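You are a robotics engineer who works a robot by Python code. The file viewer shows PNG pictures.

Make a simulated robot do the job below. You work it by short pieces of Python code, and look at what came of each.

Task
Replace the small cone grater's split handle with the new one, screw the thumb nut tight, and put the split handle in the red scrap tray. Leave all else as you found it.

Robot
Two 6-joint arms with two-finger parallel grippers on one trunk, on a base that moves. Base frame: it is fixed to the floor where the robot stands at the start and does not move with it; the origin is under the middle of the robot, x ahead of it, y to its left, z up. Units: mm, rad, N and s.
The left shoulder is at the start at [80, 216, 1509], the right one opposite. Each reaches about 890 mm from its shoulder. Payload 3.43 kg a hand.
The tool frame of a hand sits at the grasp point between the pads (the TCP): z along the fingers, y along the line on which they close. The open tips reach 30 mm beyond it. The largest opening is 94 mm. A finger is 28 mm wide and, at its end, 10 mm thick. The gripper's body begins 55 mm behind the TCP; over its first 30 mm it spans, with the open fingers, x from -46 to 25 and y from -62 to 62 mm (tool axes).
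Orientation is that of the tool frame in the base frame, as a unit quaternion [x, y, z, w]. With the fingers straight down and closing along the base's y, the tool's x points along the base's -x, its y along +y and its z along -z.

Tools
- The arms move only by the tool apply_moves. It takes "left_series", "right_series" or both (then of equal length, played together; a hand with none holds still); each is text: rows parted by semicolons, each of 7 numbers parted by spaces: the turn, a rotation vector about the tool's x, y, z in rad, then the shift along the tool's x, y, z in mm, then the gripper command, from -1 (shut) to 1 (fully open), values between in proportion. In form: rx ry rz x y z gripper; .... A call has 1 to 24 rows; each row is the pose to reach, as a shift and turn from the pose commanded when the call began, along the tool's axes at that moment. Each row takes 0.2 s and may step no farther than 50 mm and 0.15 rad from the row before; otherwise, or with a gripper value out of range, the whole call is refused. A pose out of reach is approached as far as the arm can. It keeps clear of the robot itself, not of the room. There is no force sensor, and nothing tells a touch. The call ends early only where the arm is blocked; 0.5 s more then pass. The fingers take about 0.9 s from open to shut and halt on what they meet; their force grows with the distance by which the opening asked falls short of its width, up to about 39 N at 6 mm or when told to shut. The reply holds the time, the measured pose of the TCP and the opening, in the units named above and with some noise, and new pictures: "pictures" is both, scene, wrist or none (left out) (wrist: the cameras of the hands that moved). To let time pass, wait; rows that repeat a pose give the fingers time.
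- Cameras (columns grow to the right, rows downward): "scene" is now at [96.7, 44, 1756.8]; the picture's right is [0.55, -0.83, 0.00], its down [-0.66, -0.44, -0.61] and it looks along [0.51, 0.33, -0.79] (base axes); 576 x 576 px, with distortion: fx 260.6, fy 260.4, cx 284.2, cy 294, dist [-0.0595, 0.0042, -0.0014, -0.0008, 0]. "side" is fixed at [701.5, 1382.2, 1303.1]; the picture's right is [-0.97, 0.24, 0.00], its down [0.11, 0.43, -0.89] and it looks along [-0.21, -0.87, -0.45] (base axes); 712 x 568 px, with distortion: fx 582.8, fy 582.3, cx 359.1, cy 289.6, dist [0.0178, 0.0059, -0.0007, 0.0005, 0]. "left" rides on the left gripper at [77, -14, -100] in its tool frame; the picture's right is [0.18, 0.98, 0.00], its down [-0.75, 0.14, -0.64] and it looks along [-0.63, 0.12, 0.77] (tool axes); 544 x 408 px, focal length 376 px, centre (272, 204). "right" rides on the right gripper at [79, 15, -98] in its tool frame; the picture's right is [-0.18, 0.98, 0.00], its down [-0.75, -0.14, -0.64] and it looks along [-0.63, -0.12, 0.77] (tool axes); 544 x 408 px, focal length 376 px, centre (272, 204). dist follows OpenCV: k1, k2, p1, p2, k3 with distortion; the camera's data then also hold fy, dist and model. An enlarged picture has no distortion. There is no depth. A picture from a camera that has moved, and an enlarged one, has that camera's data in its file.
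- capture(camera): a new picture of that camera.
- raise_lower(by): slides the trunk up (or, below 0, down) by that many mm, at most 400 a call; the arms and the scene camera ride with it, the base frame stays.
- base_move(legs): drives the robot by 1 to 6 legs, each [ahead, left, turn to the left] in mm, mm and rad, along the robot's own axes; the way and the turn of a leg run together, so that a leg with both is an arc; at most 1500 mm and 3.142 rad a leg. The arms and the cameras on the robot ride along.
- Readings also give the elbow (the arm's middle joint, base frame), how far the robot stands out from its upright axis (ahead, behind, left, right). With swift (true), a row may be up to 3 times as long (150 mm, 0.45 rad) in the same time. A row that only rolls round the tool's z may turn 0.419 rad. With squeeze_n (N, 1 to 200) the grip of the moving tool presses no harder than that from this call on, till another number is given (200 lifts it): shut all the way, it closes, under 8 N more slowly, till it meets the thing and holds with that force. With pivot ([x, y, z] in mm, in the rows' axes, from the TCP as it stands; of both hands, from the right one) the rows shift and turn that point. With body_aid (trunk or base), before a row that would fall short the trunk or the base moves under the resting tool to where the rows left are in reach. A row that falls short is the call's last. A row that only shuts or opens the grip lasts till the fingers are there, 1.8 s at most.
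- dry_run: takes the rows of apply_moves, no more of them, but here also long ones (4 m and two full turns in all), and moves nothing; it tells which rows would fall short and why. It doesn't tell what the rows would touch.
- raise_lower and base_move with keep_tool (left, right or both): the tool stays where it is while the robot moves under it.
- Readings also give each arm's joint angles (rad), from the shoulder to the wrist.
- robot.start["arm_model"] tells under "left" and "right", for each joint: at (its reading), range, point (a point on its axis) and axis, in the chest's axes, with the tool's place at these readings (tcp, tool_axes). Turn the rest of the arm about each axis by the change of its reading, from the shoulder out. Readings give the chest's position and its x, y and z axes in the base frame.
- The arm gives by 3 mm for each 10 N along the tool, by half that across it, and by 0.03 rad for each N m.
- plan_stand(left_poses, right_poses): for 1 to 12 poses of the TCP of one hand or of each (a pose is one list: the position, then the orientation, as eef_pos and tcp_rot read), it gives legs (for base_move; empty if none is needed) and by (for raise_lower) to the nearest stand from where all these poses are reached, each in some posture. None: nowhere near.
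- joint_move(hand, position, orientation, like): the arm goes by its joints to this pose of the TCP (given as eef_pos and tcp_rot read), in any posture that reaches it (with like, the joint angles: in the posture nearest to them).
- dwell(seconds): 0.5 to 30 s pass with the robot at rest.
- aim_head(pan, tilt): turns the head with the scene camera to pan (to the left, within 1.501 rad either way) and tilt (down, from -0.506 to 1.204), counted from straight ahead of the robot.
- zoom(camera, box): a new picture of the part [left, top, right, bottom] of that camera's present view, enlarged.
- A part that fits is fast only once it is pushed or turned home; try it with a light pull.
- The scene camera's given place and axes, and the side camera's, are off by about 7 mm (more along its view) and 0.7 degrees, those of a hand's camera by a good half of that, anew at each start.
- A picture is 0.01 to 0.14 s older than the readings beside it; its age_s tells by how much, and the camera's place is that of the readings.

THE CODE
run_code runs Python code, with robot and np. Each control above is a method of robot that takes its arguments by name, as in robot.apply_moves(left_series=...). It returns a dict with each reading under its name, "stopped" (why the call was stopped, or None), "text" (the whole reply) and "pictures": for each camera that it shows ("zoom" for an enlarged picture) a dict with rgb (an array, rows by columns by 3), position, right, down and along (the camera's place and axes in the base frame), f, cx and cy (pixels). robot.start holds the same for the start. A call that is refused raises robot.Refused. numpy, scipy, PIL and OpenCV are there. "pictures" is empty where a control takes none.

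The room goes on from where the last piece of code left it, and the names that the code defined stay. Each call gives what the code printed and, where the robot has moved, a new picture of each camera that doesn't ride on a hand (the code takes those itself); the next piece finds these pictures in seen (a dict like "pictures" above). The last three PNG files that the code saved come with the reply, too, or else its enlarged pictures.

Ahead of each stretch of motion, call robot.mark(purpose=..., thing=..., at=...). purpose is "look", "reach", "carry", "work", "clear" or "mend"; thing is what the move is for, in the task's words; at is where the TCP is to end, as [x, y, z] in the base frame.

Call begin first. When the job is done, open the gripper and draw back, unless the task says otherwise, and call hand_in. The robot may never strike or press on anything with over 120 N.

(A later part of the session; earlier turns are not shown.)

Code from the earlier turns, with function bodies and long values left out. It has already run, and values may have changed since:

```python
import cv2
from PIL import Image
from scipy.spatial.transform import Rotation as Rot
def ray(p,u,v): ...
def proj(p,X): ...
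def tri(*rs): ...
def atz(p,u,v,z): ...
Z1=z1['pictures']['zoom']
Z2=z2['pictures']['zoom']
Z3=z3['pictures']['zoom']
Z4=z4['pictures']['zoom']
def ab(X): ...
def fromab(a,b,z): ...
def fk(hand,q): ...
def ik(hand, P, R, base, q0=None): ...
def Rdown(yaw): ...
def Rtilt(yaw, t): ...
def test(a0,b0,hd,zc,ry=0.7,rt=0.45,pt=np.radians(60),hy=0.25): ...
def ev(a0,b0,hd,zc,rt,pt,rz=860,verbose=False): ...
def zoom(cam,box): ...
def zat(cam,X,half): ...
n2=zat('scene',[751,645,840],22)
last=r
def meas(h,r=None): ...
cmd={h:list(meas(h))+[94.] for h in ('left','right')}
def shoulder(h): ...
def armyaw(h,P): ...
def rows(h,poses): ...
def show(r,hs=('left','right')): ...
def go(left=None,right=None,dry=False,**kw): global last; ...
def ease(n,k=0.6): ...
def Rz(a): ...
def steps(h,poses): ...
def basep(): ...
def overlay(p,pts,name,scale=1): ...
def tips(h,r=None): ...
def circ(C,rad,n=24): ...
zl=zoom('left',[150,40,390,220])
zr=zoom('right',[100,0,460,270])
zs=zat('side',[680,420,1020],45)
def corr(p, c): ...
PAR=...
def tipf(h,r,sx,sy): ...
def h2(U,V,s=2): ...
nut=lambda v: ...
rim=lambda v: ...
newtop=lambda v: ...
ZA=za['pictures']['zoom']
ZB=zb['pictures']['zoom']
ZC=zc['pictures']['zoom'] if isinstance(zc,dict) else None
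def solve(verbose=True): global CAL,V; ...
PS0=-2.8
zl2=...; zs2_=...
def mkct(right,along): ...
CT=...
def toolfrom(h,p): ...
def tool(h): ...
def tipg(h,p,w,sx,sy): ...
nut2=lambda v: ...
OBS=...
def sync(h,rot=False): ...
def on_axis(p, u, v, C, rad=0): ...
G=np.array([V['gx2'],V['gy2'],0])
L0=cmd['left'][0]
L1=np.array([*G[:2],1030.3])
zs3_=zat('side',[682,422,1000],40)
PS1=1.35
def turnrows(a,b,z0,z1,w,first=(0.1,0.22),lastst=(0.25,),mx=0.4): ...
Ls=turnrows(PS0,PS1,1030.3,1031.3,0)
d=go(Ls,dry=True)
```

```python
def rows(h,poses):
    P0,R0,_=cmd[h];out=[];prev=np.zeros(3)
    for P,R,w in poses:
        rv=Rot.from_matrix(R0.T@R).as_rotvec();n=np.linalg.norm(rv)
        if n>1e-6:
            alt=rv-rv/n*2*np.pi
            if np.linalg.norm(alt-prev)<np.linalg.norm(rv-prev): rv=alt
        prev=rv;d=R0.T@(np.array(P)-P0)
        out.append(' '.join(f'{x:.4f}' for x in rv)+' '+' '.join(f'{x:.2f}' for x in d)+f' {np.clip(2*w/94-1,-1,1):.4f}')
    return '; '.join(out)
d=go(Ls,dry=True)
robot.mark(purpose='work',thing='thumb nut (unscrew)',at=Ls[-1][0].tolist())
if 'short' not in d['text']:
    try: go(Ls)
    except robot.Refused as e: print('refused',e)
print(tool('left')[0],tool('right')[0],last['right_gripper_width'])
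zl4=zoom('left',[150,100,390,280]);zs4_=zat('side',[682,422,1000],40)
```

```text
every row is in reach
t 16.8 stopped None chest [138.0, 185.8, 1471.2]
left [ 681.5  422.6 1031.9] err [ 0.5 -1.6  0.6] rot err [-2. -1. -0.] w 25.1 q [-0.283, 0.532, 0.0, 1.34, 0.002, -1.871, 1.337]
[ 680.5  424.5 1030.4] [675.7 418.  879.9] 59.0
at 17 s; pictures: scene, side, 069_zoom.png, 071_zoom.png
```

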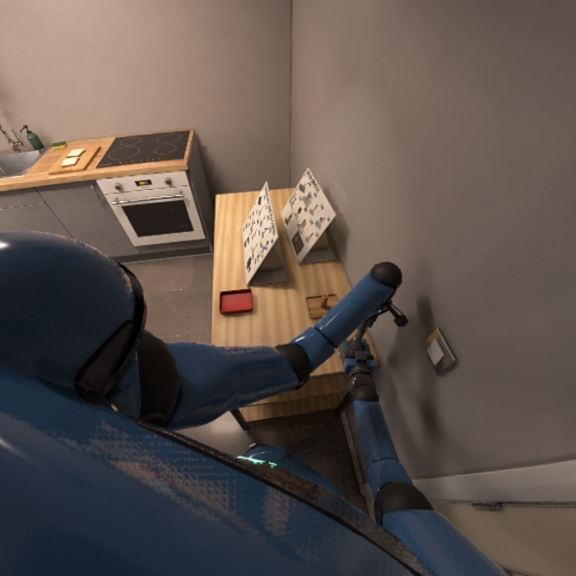

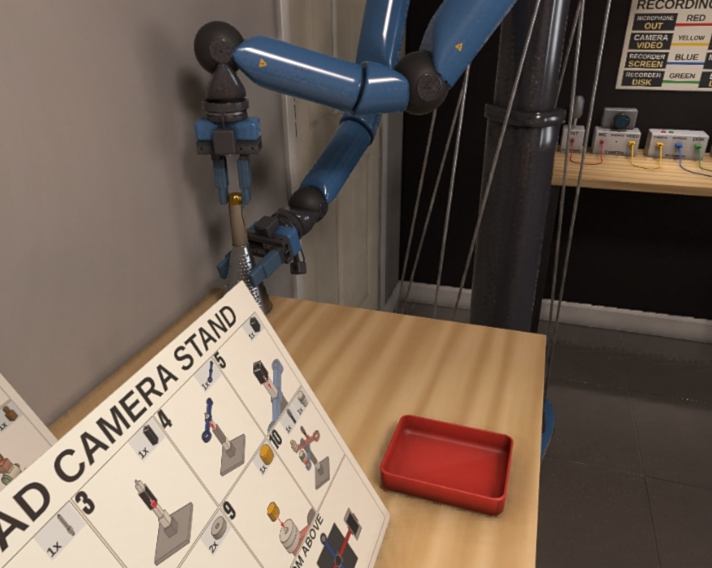

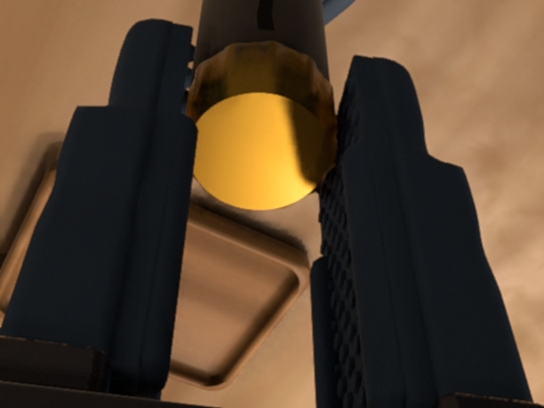

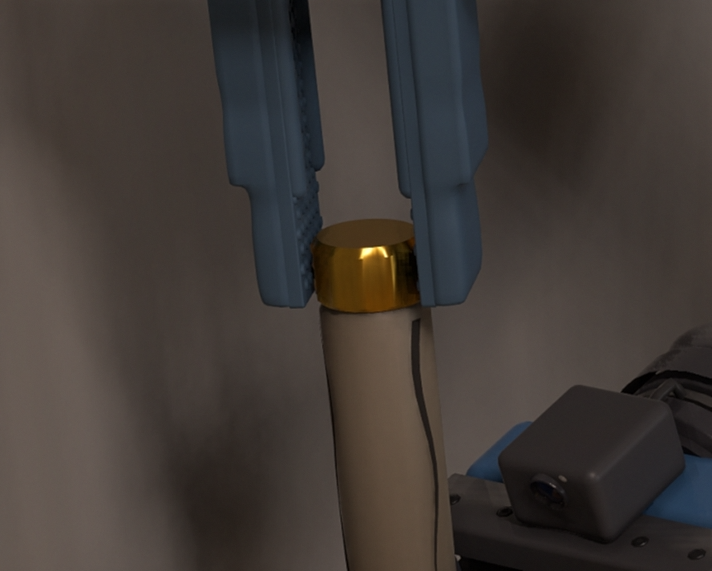

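```python
def sidez(X,half=20):
    p=seen['side'] if False else robot.start['pictures']['side'];u,v=proj(p,X)
    return zoom('side',[u-half,v-half,u+half,v+half])
BOXN=[682,422,1003]
s5=sidez(BOXN,20)
print(on_axis(corr(zs4_,CAL['side']),368,233,G),on_axis(corr(zs2_,CAL['side']),373,300,G),on_axis(corr(zs,CAL['side']),361,317.5,G))
def rewarp(src,dst):
    # the picture src, as seen through dst's zoom (same fixed camera)
    s=dst['f']/src['f'];M=np.array([[s,0,dst['cx']-s*src['cx']],[0,s,dst['cy']-s*src['cy']]])
    return cv2.warpAffine(src['rgb'],M,(dst['rgb'].shape[1],dst['rgb'].shape[0]),flags=cv2.INTER_CUBIC)
def gam(a,g=0.6): return (255*(a/255.)**g).astype(np.uint8)
Image.fromarray(gam(np.hstack([rewarp(ZC,s5)[:,150:570],rewarp(zs2_,s5)[:,150:570],s5['rgb'][:,150:570]]))).save('a.png')
```

```text
[ 680.4  424.2 1013.9] [ 680.8  424.2 1012.8] [ 681.8  424.2 1013.5]
Traceback (most recent call last):
  File "code21", line 13, in <module>
    Image.fromarray(gam(np.hstack([rewarp(ZC,s5)[:,150:570],rewarp(zs2_,s5)[:,150:570],s5['rgb'][:,150:570]]))).save('a.png')
                                   ~~~~~~^^^^^^^
  File "code21", line 10, in rewarp
    s=dst['f']/src['f'];M=np.array([[s,0,dst['cx']-s*src['cx']],[0,s,dst['cy']-s*src['cy']]])
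               ~~~^^^^^
TypeError: 'NoneType' object is not subscriptable
at 17 s; pictures: 073_zoom.png
```

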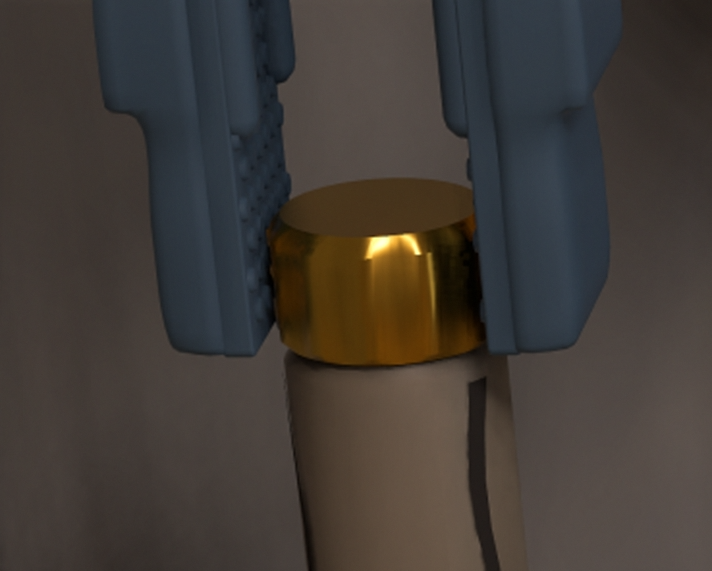

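```python
Image.fromarray(gam(np.hstack([rewarp(zs2_,s5)[:,200:570],rewarp(zs3_,s5)[:,200:570],s5['rgb'][:,200:570]]))).save('a.png')
print(s5['f']/np.linalg.norm(s5['position']-np.array([681,424,1005])))
```

```text
8.288759701745299
at 17 s; pictures: a.png
```

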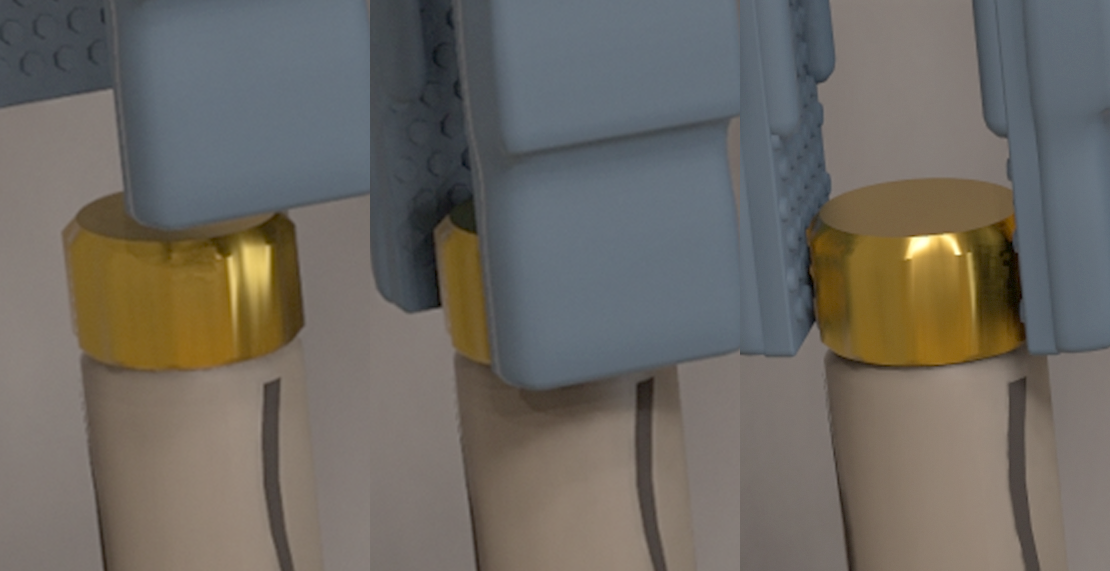

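```python
def cur_psi():
    return PSI
PSI=PS1
def rewind(to,z,w=35):
    global PSI
    P=cmd['left'][0]
    Ls=[(P,cmd['left'][1],w)]+turnrows(PSI,to,P[2],z,w,first=(0.3,),lastst=(0.3,),mx=0.415)
    Ls+=[(Ls[-1][0],Ls[-1][1],0)]
    r=go(Ls);PSI=to;return r
def stroke(to,z,**k):
    global PSI
    r=go(turnrows(PSI,to,cmd['left'][0][2],z,0,**k));PSI=to;return r
PS0,PS1=-2.9,1.45
robot.mark(purpose='work',thing='thumb nut (unscrew)',at=[*G[:2],1033.2])
rewind(PS0,1031.0)
stroke(PS1,1033.2,first=(0.25,))
s6=sidez(BOXN,20)
Image.fromarray(gam(np.hstack([s5['rgb'][:,200:570],s6['rgb'][:,200:570]]))).save('a.png')
```

```text
t 21.0 stopped None chest [137.9, 185.7, 1471.2]
left [ 681.8  422.6 1031.7] err [ 0.8 -1.6  0.7] rot err [-0.  2.  3.] w 25.7 q [-0.283, 0.536, 0.0, 1.333, 0.0, -1.873, -2.911]
t 23.8 stopped None chest [138.5, 185.9, 1471.2]
left [ 683.5  423.2 1030.8] err [ 2.5 -1.  -2.4] rot err [ 0.  3. -2.] w 25.7 q [-0.284, 0.538, 0.0, 1.335, -0.002, -1.874, 1.435]
at 24 s; pictures: scene, side, a.png
```

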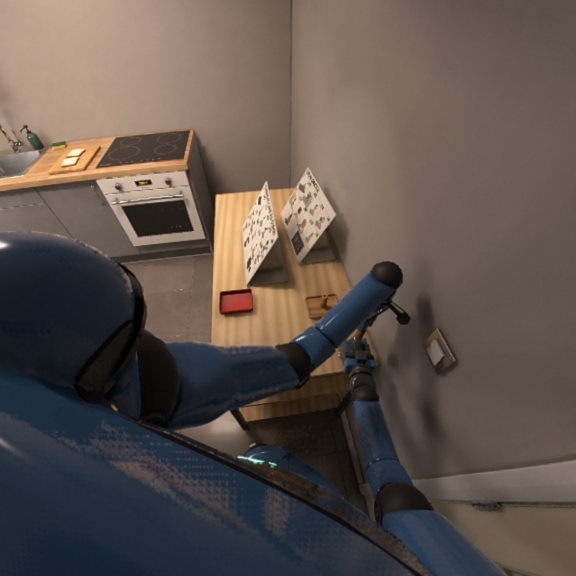

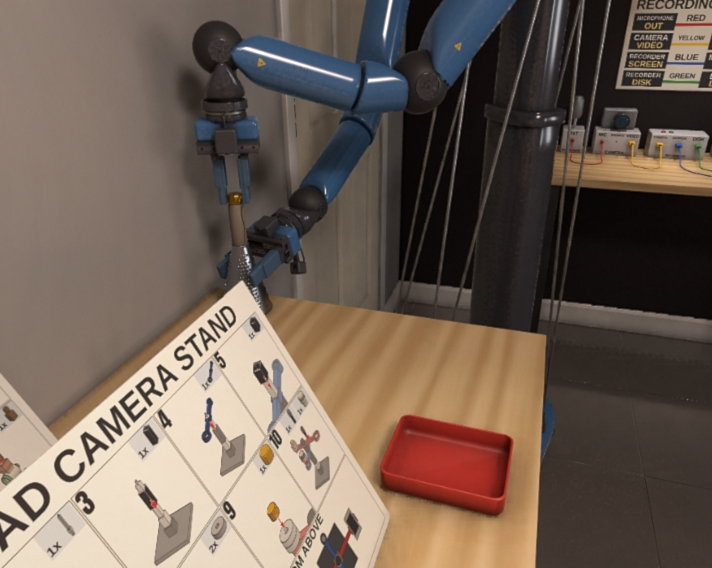

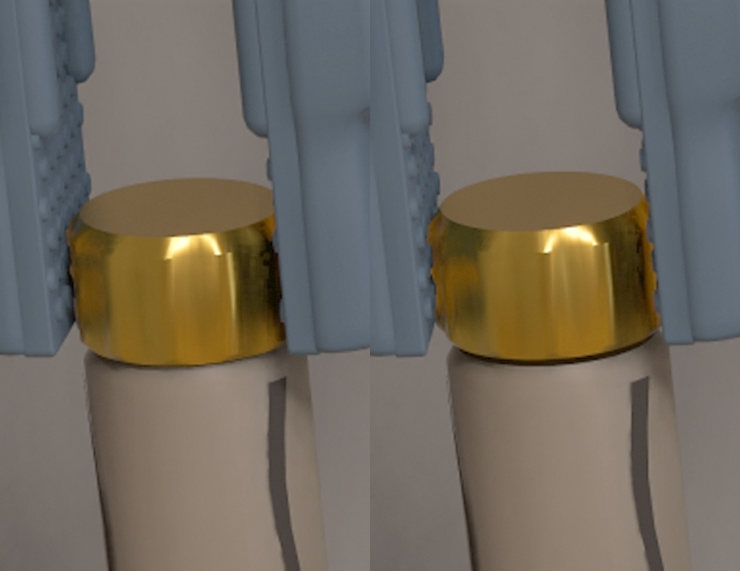

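```python
robot.mark(purpose='work',thing='thumb nut (unscrew)',at=[*G[:2],1034.2])
rewind(PS0,1031.9)
stroke(PS1,1034.2,first=(0.25,))
s7=sidez(BOXN,20)
Image.fromarray(gam(np.hstack([s5['rgb'][:,200:570],s6['rgb'][:,200:570],s7['rgb'][:,200:570]]))).save('a.png')
```

```text
t 28.0 stopped None chest [138.1, 185.6, 1471.2]
left [ 679.3  422.6 1031.2] err [-1.7 -1.6 -0.7] rot err [ 2.  0. -3.] w 26.1 q [-0.286, 0.531, 0.0, 1.344, -0.003, -1.876, -2.916]
t 30.8 stopped None chest [138.4, 185.9, 1471.2]
left [ 681.1  423.5 1032.8] err [ 0.1 -0.7 -1.4] rot err [-1. -1. -2.] w 25.7 q [-0.281, 0.534, 0.0, 1.342, 0.003, -1.874, 1.433]
at 31 s; pictures: scene, side, a.png
```

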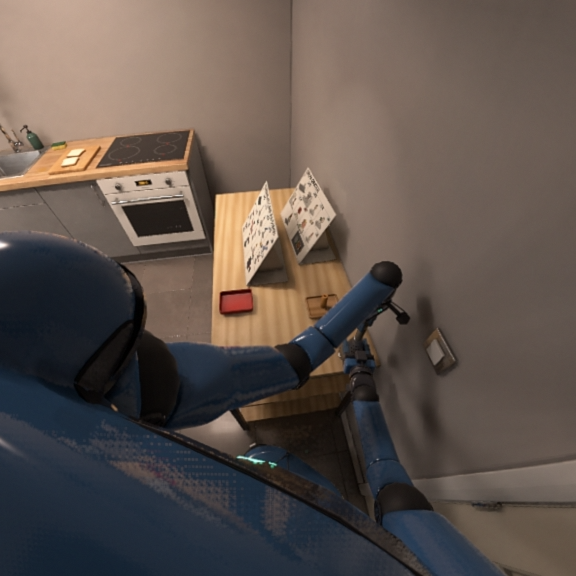

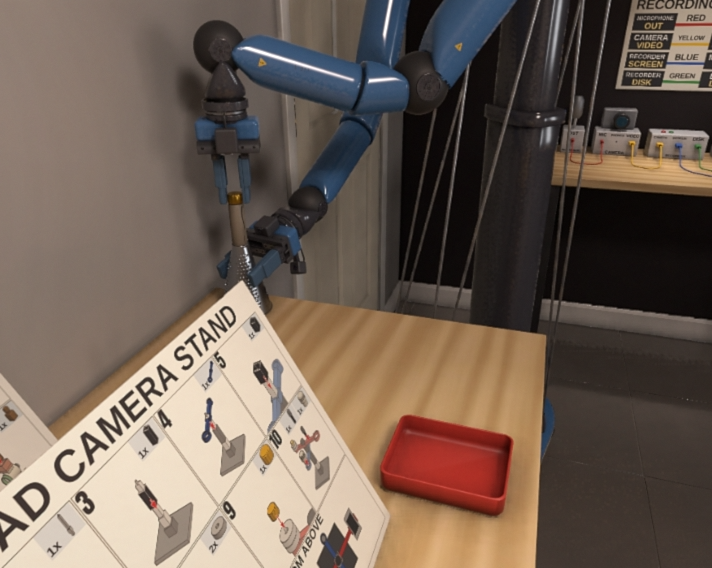

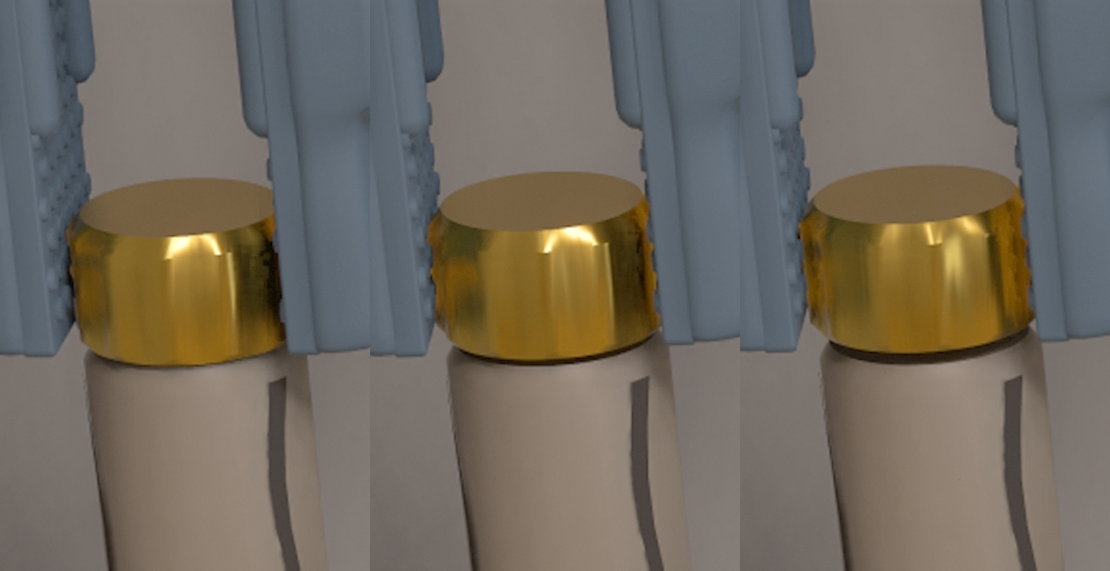

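```python
robot.mark(purpose='work',thing='thumb nut (unscrew)',at=[*G[:2],1035.5])
rewind(PS0,1032.7)
stroke(PS1,1035.5,first=(0.25,))
s8=sidez(BOXN,20)
Image.fromarray(gam(np.hstack([s6['rgb'][:,200:570],s7['rgb'][:,200:570],s8['rgb'][:,200:570]]))).save('a.png')
```

```text
t 34.7 stopped None chest [138.0, 185.6, 1471.2]
left [ 680.7  421.7 1033.1] err [-0.3 -2.5  0.4] rot err [-0.  2. -3.] w 25.7 q [-0.283, 0.536, 0.0, 1.339, 0.0, -1.876, -2.916]
t 37.6 stopped None chest [137.7, 186.8, 1471.3]
left [ 681.4  423.6 1034.3] err [ 0.4 -0.6 -1.2] rot err [-1. -1. -2.] w 25.7 q [-0.283, 0.532, 0.0, 1.349, 0.003, -1.88, 1.435]
at 38 s; pictures: scene, side, a.png
```

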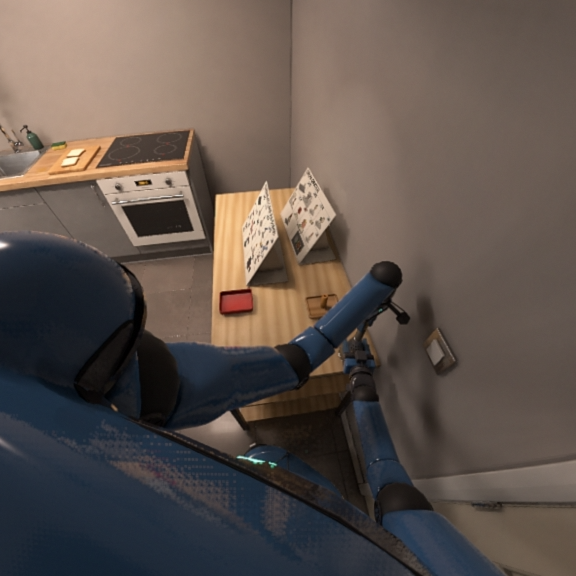

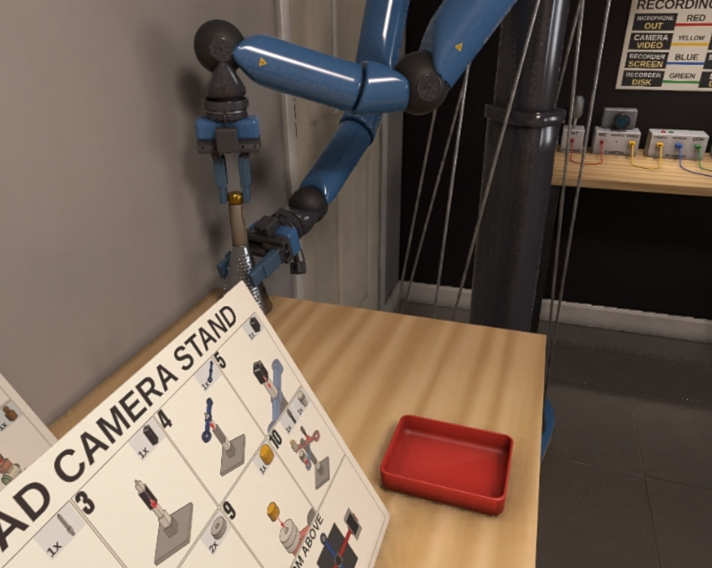

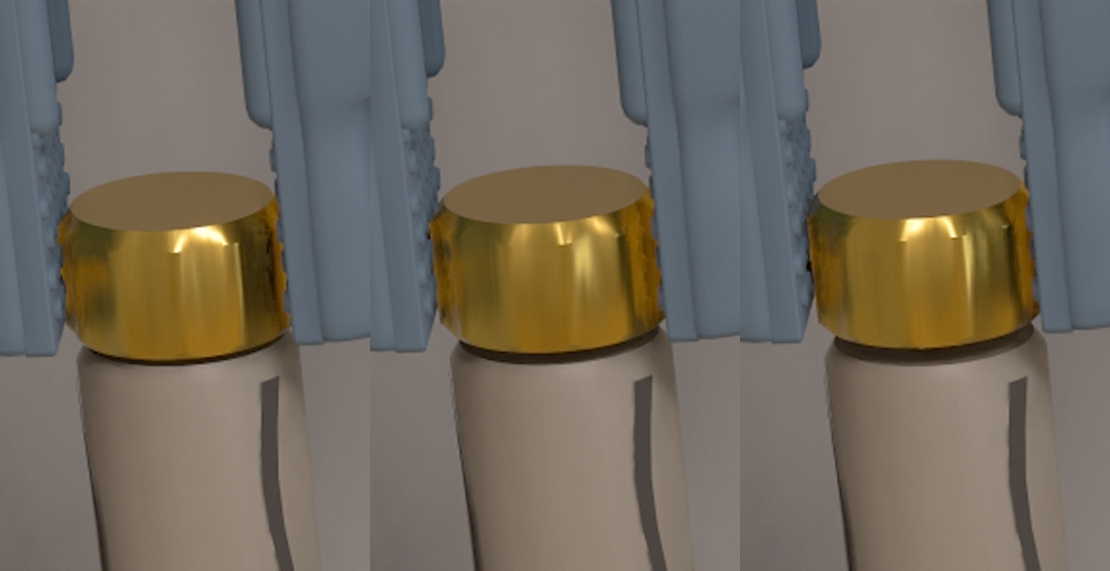

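```python
robot.mark(purpose='work',thing='thumb nut (unscrew)',at=[*G[:2],1036.3])
rewind(PS0,1033.5)
stroke(PS1,1036.3,first=(0.25,))
s9=sidez(BOXN,20)
Image.fromarray(gam(np.hstack([s7['rgb'][:,200:570],s8['rgb'][:,200:570],s9['rgb'][:,200:570]]))).save('a.png')
```

```text
t 42.0 stopped None chest [137.2, 186.5, 1471.3]
left [ 681.   423.1 1034. ] err [-0.  -1.1  0.5] rot err [ 2. -2. -5.] w 25.5 q [-0.283, 0.531, 0.0, 1.349, 0.0, -1.878, -2.918]
t 45.0 stopped None chest [137.7, 186.8, 1471.3]
left [ 681.9  423.4 1034.8] err [ 0.9 -0.8 -1.5] rot err [-4.  2.  2.] w 25.5 q [-0.283, 0.534, 0.0, 1.346, 0.003, -1.881, 1.436]
at 45 s; pictures: scene, side, a.png
```

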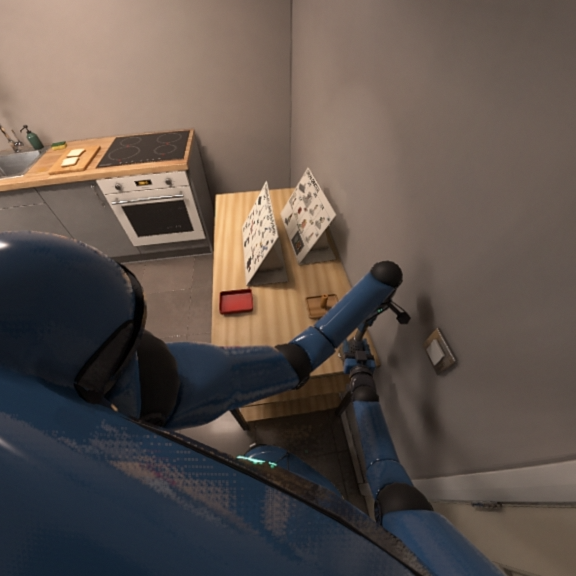

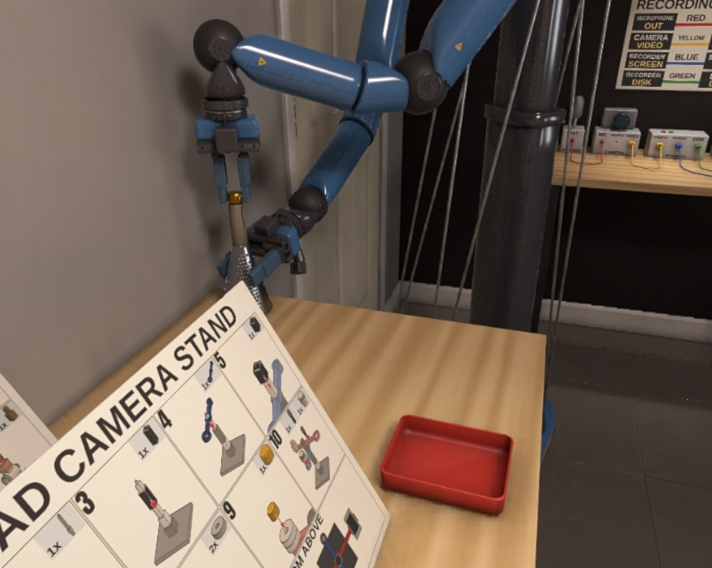

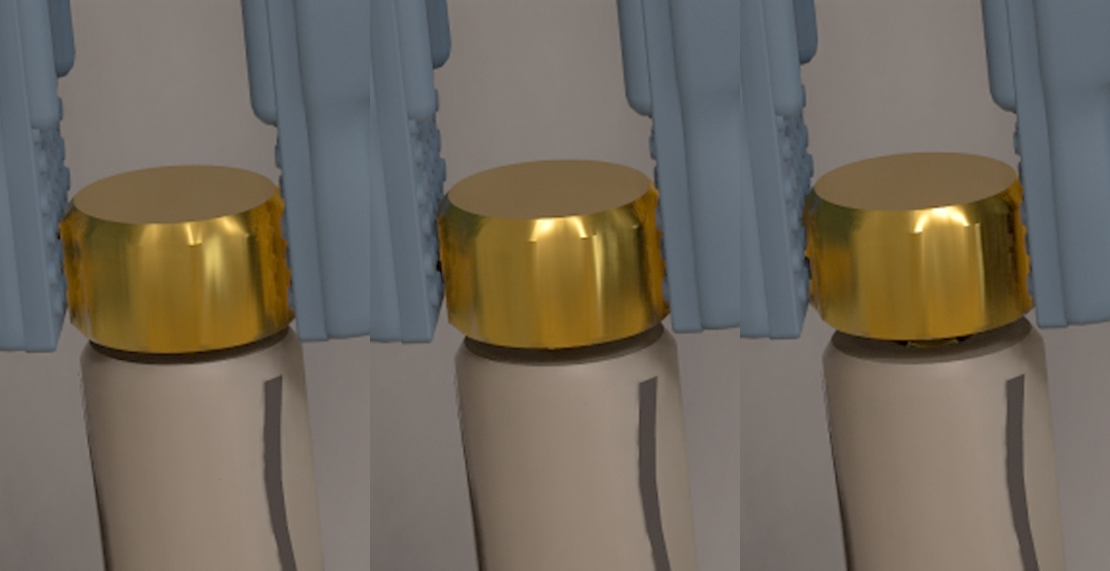

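```python
robot.mark(purpose='work',thing='thumb nut (unscrew)',at=[*G[:2],1037.2])
rewind(PS0,1034.3)
stroke(PS1,1037.2,first=(0.25,))
s10=sidez(BOXN,20)
Image.fromarray(gam(np.hstack([s8['rgb'][:,200:570],s9['rgb'][:,200:570],s10['rgb'][:,200:570]]))).save('a.png')
```

```text
t 49.1 stopped None chest [136.9, 185.8, 1470.9]
left [ 679.6  422.8 1033.9] err [-1.4 -1.4 -0.4] rot err [-2.  2. -5.] w 25.9 q [-0.284, 0.536, 0.0, 1.346, 0.0, -1.885, -2.916]
t 51.9 stopped None chest [136.9, 185.8, 1470.9]
left [ 680.6  423.7 1038. ] err [-0.4 -0.5  0.8] rot err [-0. -3.  2.] w 25.9 q [-0.283, 0.536, 0.0, 1.354, 0.002, -1.887, 1.436]
at 52 s; pictures: scene, side, a.png
```

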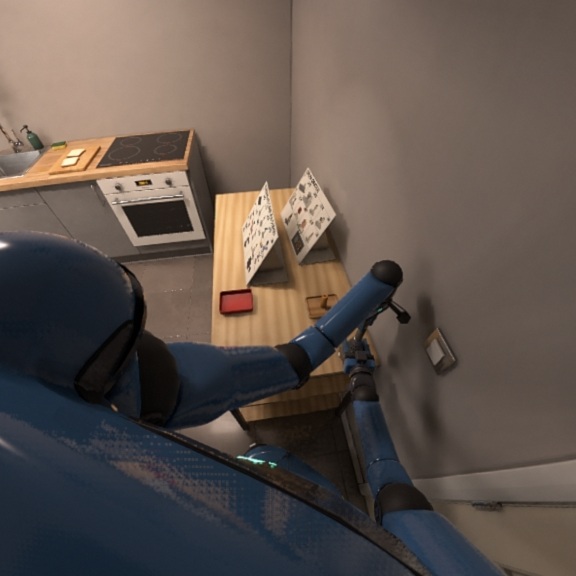

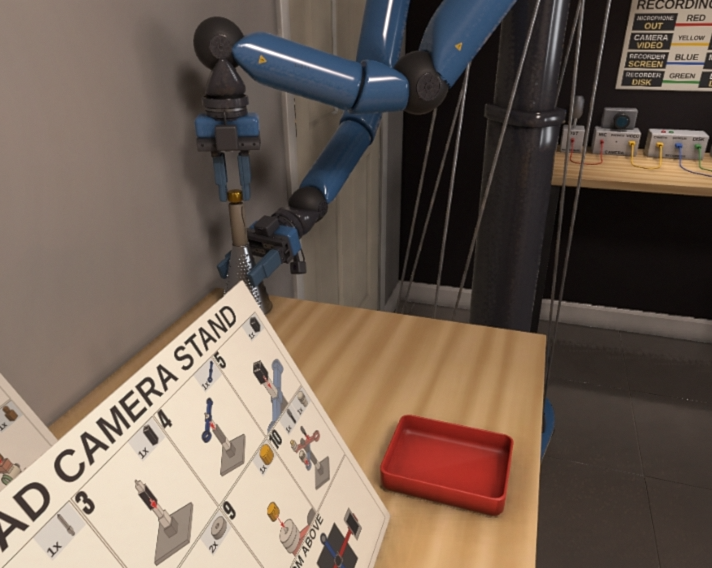

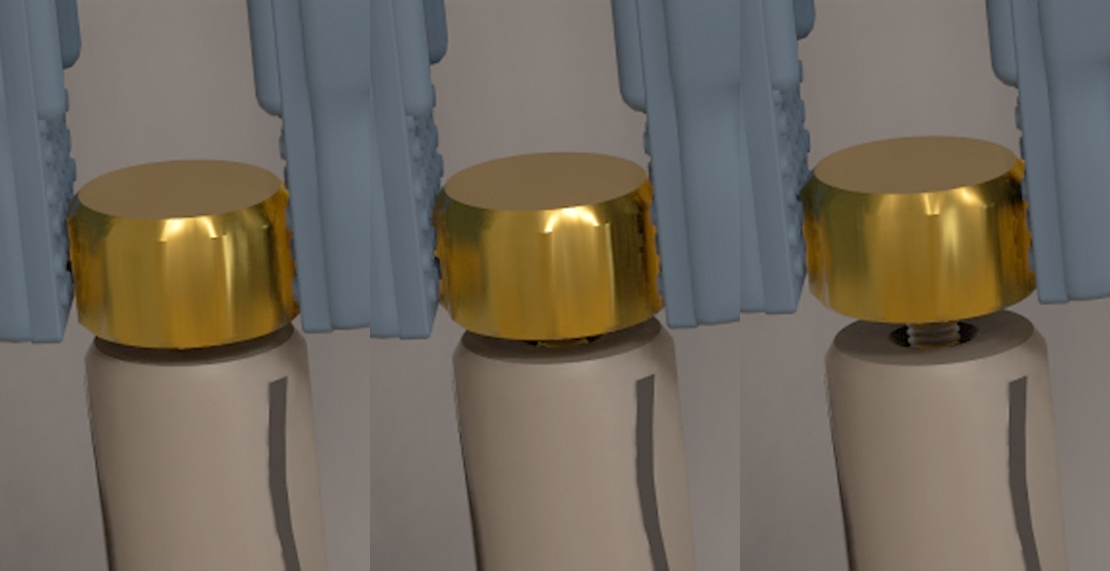

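```python
SP=fromab(270,130,0)
robot.mark(purpose='carry',thing='thumb nut',at=[SP[0],SP[1],828])
go([(np.array([*G[:2],z]),Rdown(PS1),0) for z in (1041,1049,1056)])
s11=sidez([682,422,1010],24);zl5=zoom('left',[170,30,390,230])
# table height from its corner, with the fitted cameras
print(tri(ray(corr(Z1,CAL['scene']),516,384),ray(corr(Z2,CAL['side']),214,439)))
print(tri(ray(corr(Z3,CAL['scene']),183,351),ray(corr(Z4,CAL['side']),68,325)))
```

```text
t 52.8 stopped None chest [136.8, 185.8, 1470.9]
left [ 680.4  423.7 1054.1] err [-0.6 -0.5 -1.9] rot err [ 1. -4. -1.] w 25.9 q [-0.283, 0.545, 0.0, 1.395, 0.002, -1.937, 1.435]
(array([733.9, 319.6, 797.3]), [0.7085725147636298, 0.7085725147636922])
(array([563.6, 900.9, 823.5]), [0.5187515996249412, 0.5187515996250047])
at 53 s; pictures: scene, side, 095_zoom.png, 096_zoom.png
```

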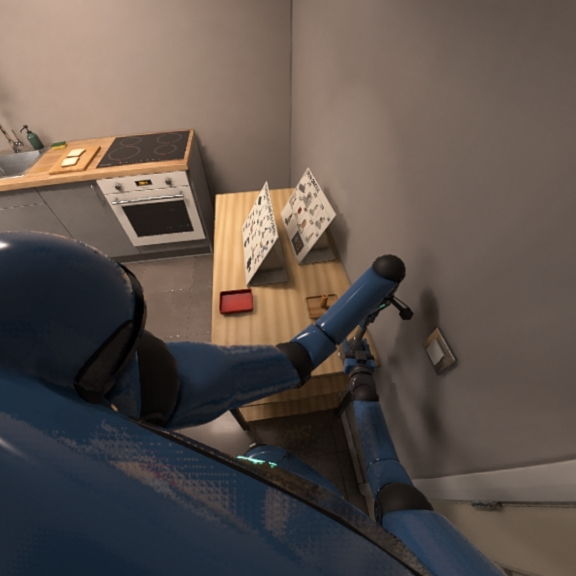

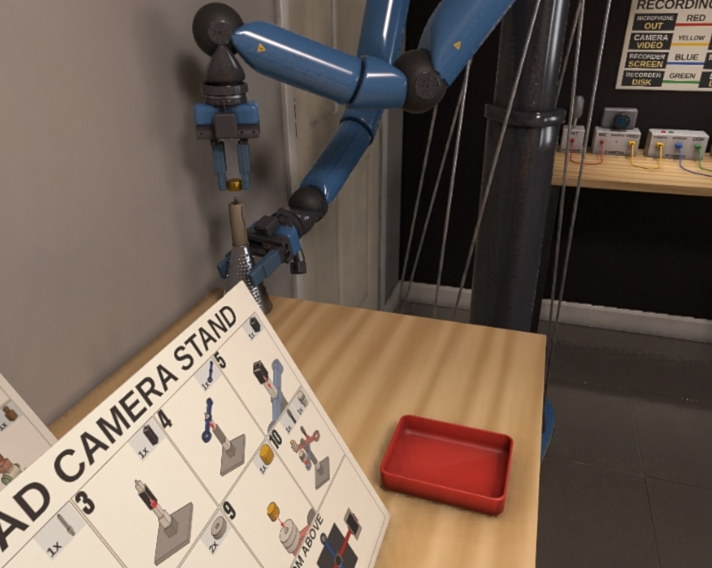

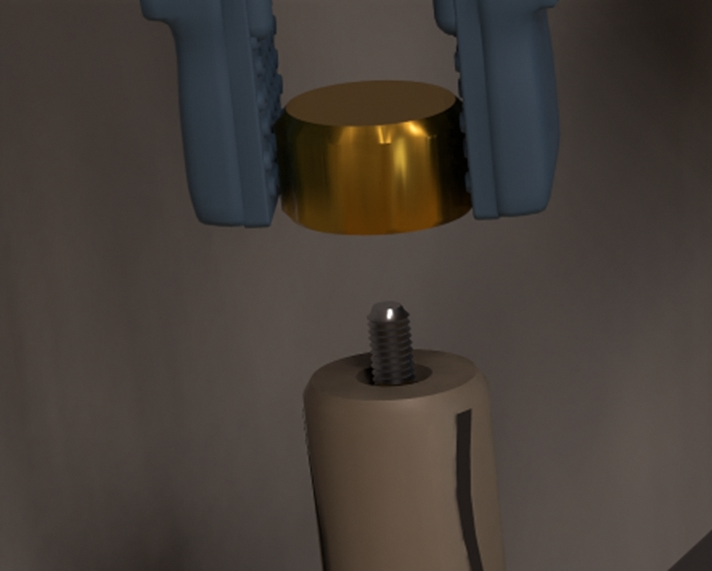

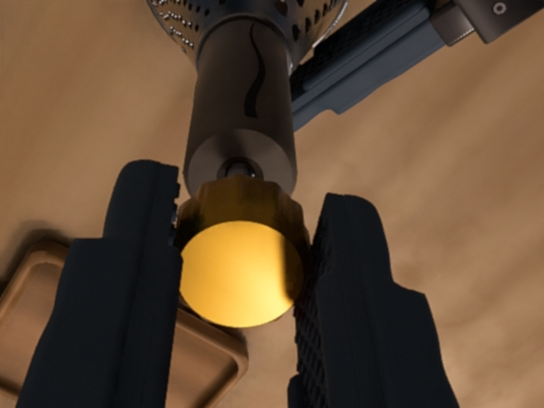

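```python
def bez(pts,s):
    pts=[np.array(p,float) for p in pts]
    while len(pts)>1: pts=[(1-s)*a+s*b for a,b in zip(pts,pts[1:])]
    return pts[0]
def bezpath(pts,n,k=0.8):
    ss=np.linspace(0,1,400);C=np.array([bez(pts,s) for s in ss]);L=np.r_[0,np.cumsum(np.linalg.norm(np.diff(C,axis=0),axis=1))]
    return [(np.array([np.interp(e*L[-1],L,C[:,i]) for i in range(3)]),e) for e in ease(n,k)]
PSN=0.6
P0=cmd['left'][0];P1=np.array([SP[0],SP[1],835.])
Ls=[(P,Rdown(PS1+(PSN-PS1)*e),0) for P,e in bezpath([P0,[620,500,1050],[SP[0],SP[1],980],P1],10,0.8)]
Ls+=[(np.array([SP[0],SP[1],z]),Rdown(PSN),0) for z in (830.5,828.5)]
print(steps('left',Ls),[l[0] for l in Ls])
d=go(Ls,dry=True)
if 'short' not in d['text']:
    go(Ls)
    s12=sidez([SP[0],SP[1],808],26);zl6=zoom('left',[150,60,390,240])
    print(tool('left')[0])
```

```text
(np.float64(45.919871548368306), 0.12206577808748209) [array([ 673.1,  434. , 1054.9]), array([ 657.8,  452.8, 1050.5]), array([ 636.9,  478.2, 1039.3]), array([ 613.8,  506.1, 1018. ]), array([592.8, 531. , 985.7]), array([577.5, 549. , 946.3]), array([568.7, 559.3, 906.5]), array([564.8, 563.9, 872.2]), array([563.6, 565.3, 847.7]), array([563.4, 565.4, 835. ]), array([563.4, 565.4, 830.5]), array([563.4, 565.4, 828.5])]
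every row is in reach
t 55.4 stopped None chest [135.0, 185.8, 1471.4]
left [563.1 565.3 832.3] err [-0.3 -0.1  3.8] rot err [ 2.  1. -3.] w 25.9 q [0.051, 0.279, 0.0, 1.103, 0.0, -1.386, 0.25]
[562.1 565.5 831.5]
at 55 s; pictures: scene, side, 100_zoom.png, 101_zoom.png
```

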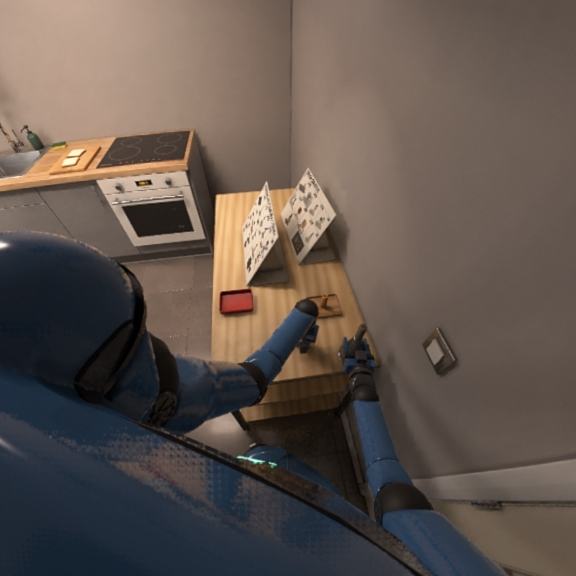

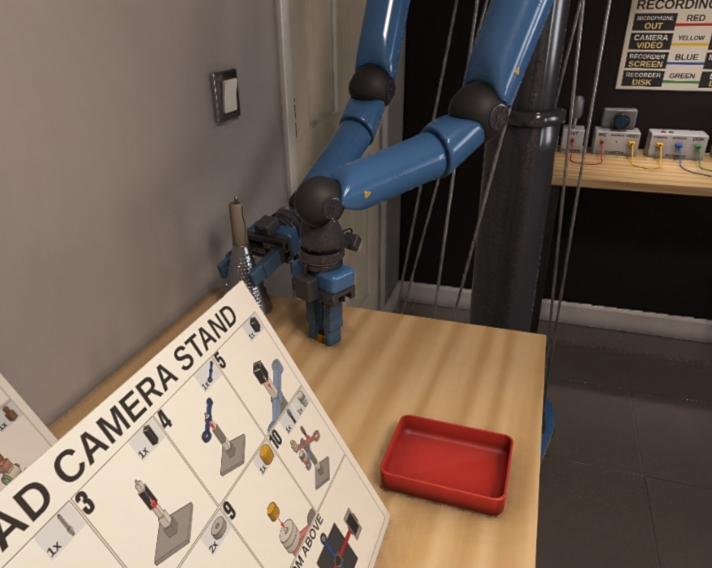

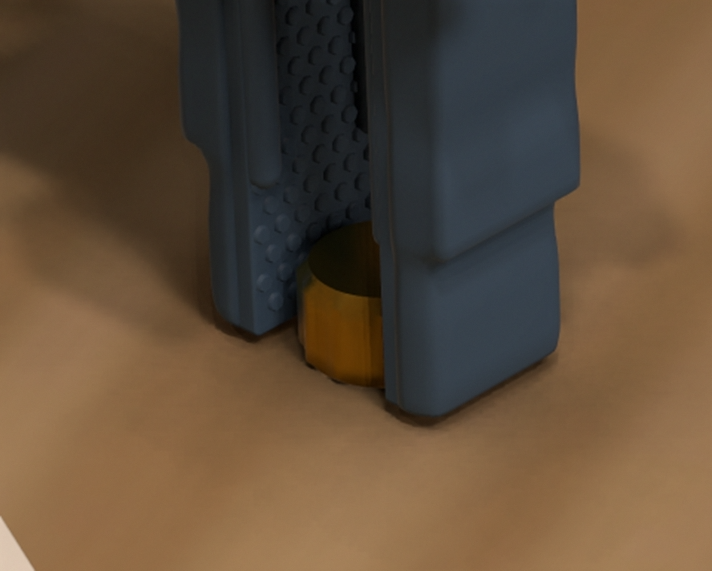

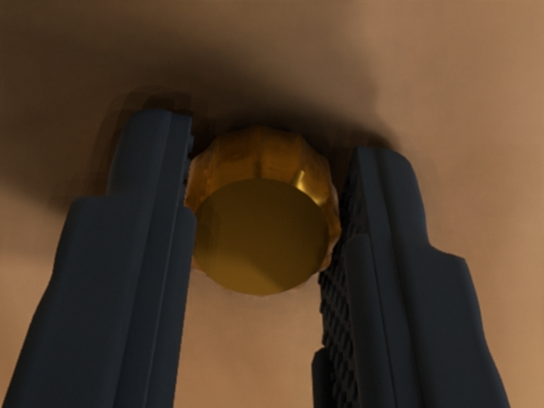

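```python
cs=lambda p:corr(p,CAL['side']);cl=lambda p:corr(p,CAL['left']);cr=lambda p:corr(p,CAL['right']);csc=lambda p:corr(p,CAL['scene'])
print('handle top',tri(ray(cs(s11),394,375),ray(cl(zl5),240,171)),'stud top',on_axis(cs(s11),387,304,G))
PT=np.radians(47)
yG=armyaw('left',G);RH=Rtilt(yG,PT)
HG=np.array([G[0],G[1],974.])-8*RH[:,2]
P0=np.array([SP[0],SP[1],831.8])
robot.mark(purpose='clear',thing='thumb nut',at=P0.tolist())
go([(P0,Rdown(PSN),0),(P0,Rdown(PSN),40)])
s13=sidez([SP[0],SP[1],808],26);zl7=zoom('left',[150,60,390,240])
from scipy.spatial.transform import Slerp
def sl(R0,R1,e): return Slerp([0,1],Rot.from_matrix([R0,R1]))(float(np.clip(e,0,1))).as_matrix()
pre=HG-48*RH[:,2]
path=bezpath([P0,P0+[0,0,170],HG-115*RH[:,2]+[0,12,0],pre],12,0.55)
Ls=[(P,sl(Rdown(PSN),RH,(e-0.08)/0.8),40+12*e) for P,e in path]
Ls+=[(HG-dd*RH[:,2],RH,w) for dd,w in ((30,50),(13,46),(3,42),(0,38))]
print(steps('left',Ls));print([np.round(l[0]).tolist() for l in Ls])
d=go(Ls,dry=True)
```

```text
handle top (array([680.5, 421.9, 997.6]), [0.13426901671396477, 0.13426901671374228]) stud top [ 680.4  424.2 1008.6]
t 56.5 stopped None chest [138.1, 185.7, 1469.6]
left [563.4 564.9 831.7] err [-0.  -0.5 -0.1] rot err [ 2.  1. -3.] w 40.0 q [0.049, 0.276, 0.0, 1.107, 0.0, -1.386, 0.251]
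(np.float64(32.74071088378327), 0.1279488986539888)
[[564.0, 565.0, 846.0], [564.0, 564.0, 865.0], [565.0, 560.0, 890.0], [567.0, 553.0, 917.0], [570.0, 542.0, 946.0], [576.0, 526.0, 974.0], [583.0, 506.0, 999.0], [593.0, 483.0, 1018.0], [605.0, 460.0, 1029.0], [619.0, 440.0, 1031.0], [633.0, 428.0, 1024.0], [643.0, 424.0, 1015.0], [655.0, 424.0, 1002.0], [667.0, 424.0, 989.0], [674.0, 424.0, 982.0], [676.0, 424.0, 980.0]]
every row is in reach
at 56 s; pictures: scene, side, 105_zoom.png, 106_zoom.png
```

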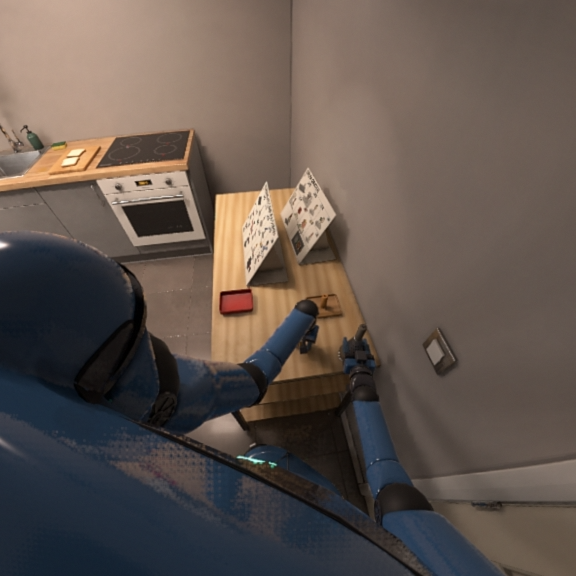

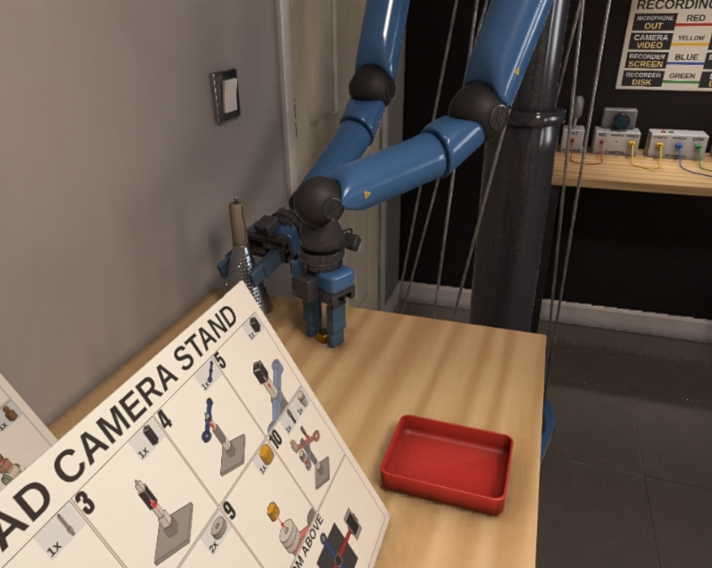

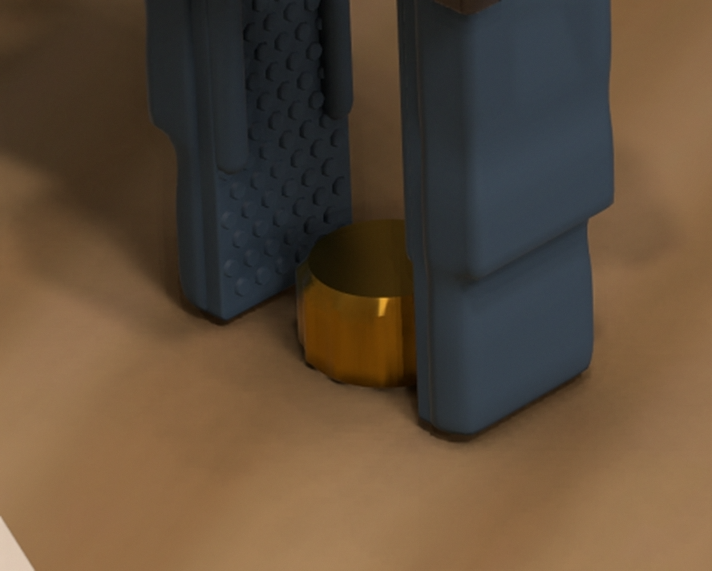

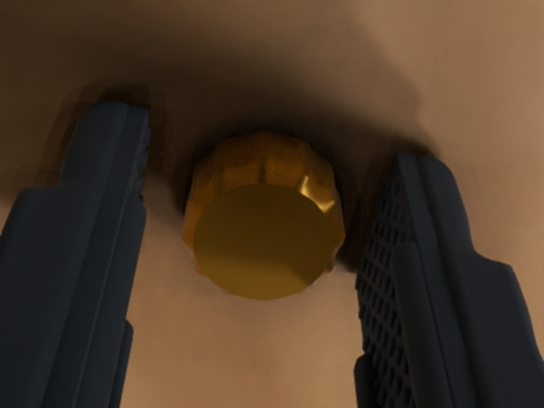

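```python
robot.mark(purpose='reach',thing='split handle',at=HG.tolist())
go(Ls)
zl8=zoom('left',[120,0,420,300]);s14=sidez([682,422,975],45)
print(tool('left')[0])
```

```text
t 59.9 stopped None chest [138.2, 185.8, 1469.6]
left [674.1 421.4 978.6] err [-1.5 -2.7 -1.3] rot err [-2. -1.  4.] w 37.7 q [-0.288, 0.079, 0.0, 1.662, -0.005, -0.988, 0.012]
[675.1 423.2 979.4]
at 60 s; pictures: scene, side, 110_zoom.png, 111_zoom.png
```

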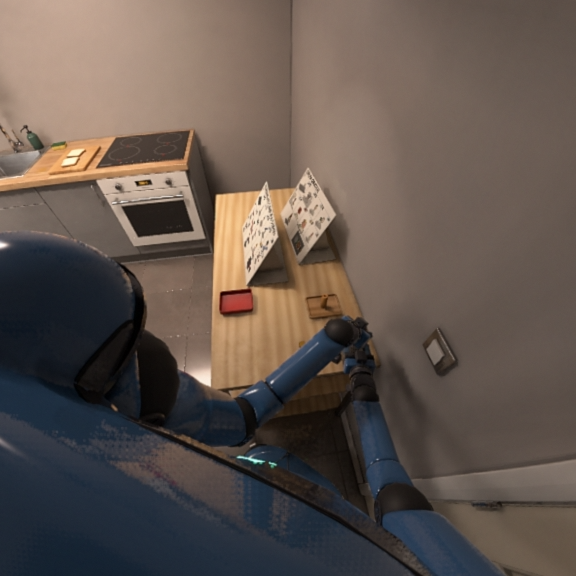

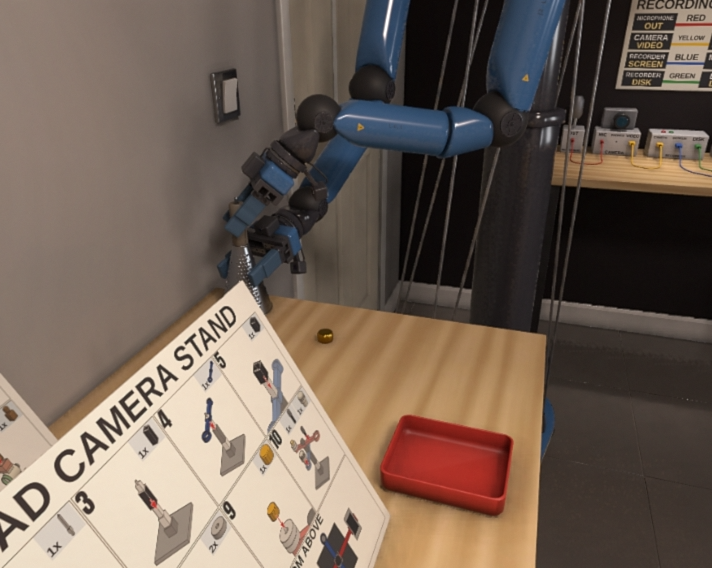

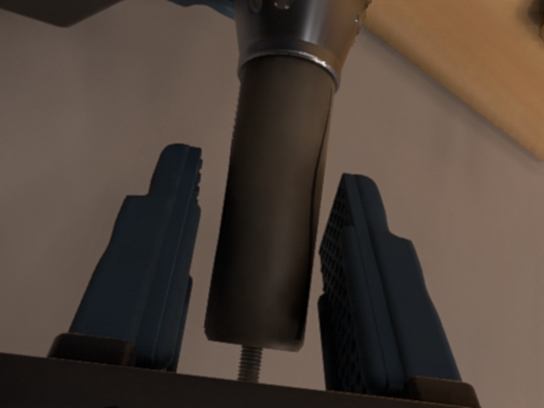

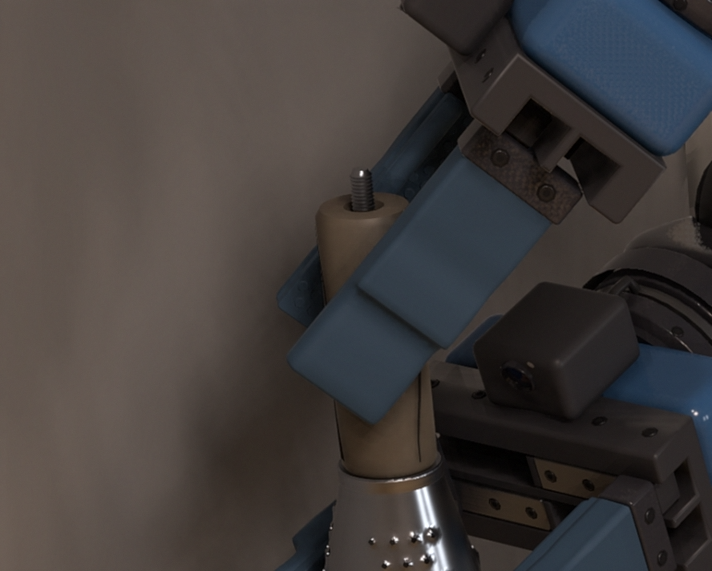

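```python
def rel(p,R_cmd,P_cmd,h='left'):
    # the hand picture, re-placed as if the tool stood exactly at the given pose
    q=corr(p,CAL[h]);P,R=toolfrom(h,p);T=R_cmd@R.T;q=dict(q)
    q['position']=P_cmd+T@(q['position']-P)
    for k in ('right','down','along'): q[k]=T@q[k]
    return q
def atx(p,u,v,x):
    o,d=ray(p,u,v);return o+d*(x-o[0])/d[0]
q=rel(zl8,RH,HG)
print(HG)
for n,uv in [('stud',(251,360)),('top',(254,341)),('mid',(270,210)),('bottom',(287.5,83))]: print(n,atx(q,*uv,681.0))
print('side stud',on_axis(cs(s14),361,171,G))
overlay(q,[HG+RH@np.array([sx*V['fw'],sy*(37.7/2+V['gap']),30]) for sx in (1,-1) for sy in (1,-1)]+[[681,424.2,z] for z in range(925,1011,5)],'a.png',2)
```

```text
[675.6 424.1 979.9]
stud [ 681.   424.8 1003.4]
top [681.  424.9 998.5]
mid [681.  424.6 963.9]
bottom [681.  424.8 928. ]
side stud [ 679.9  424.2 1007.9]
at 60 s; pictures: a.png
```

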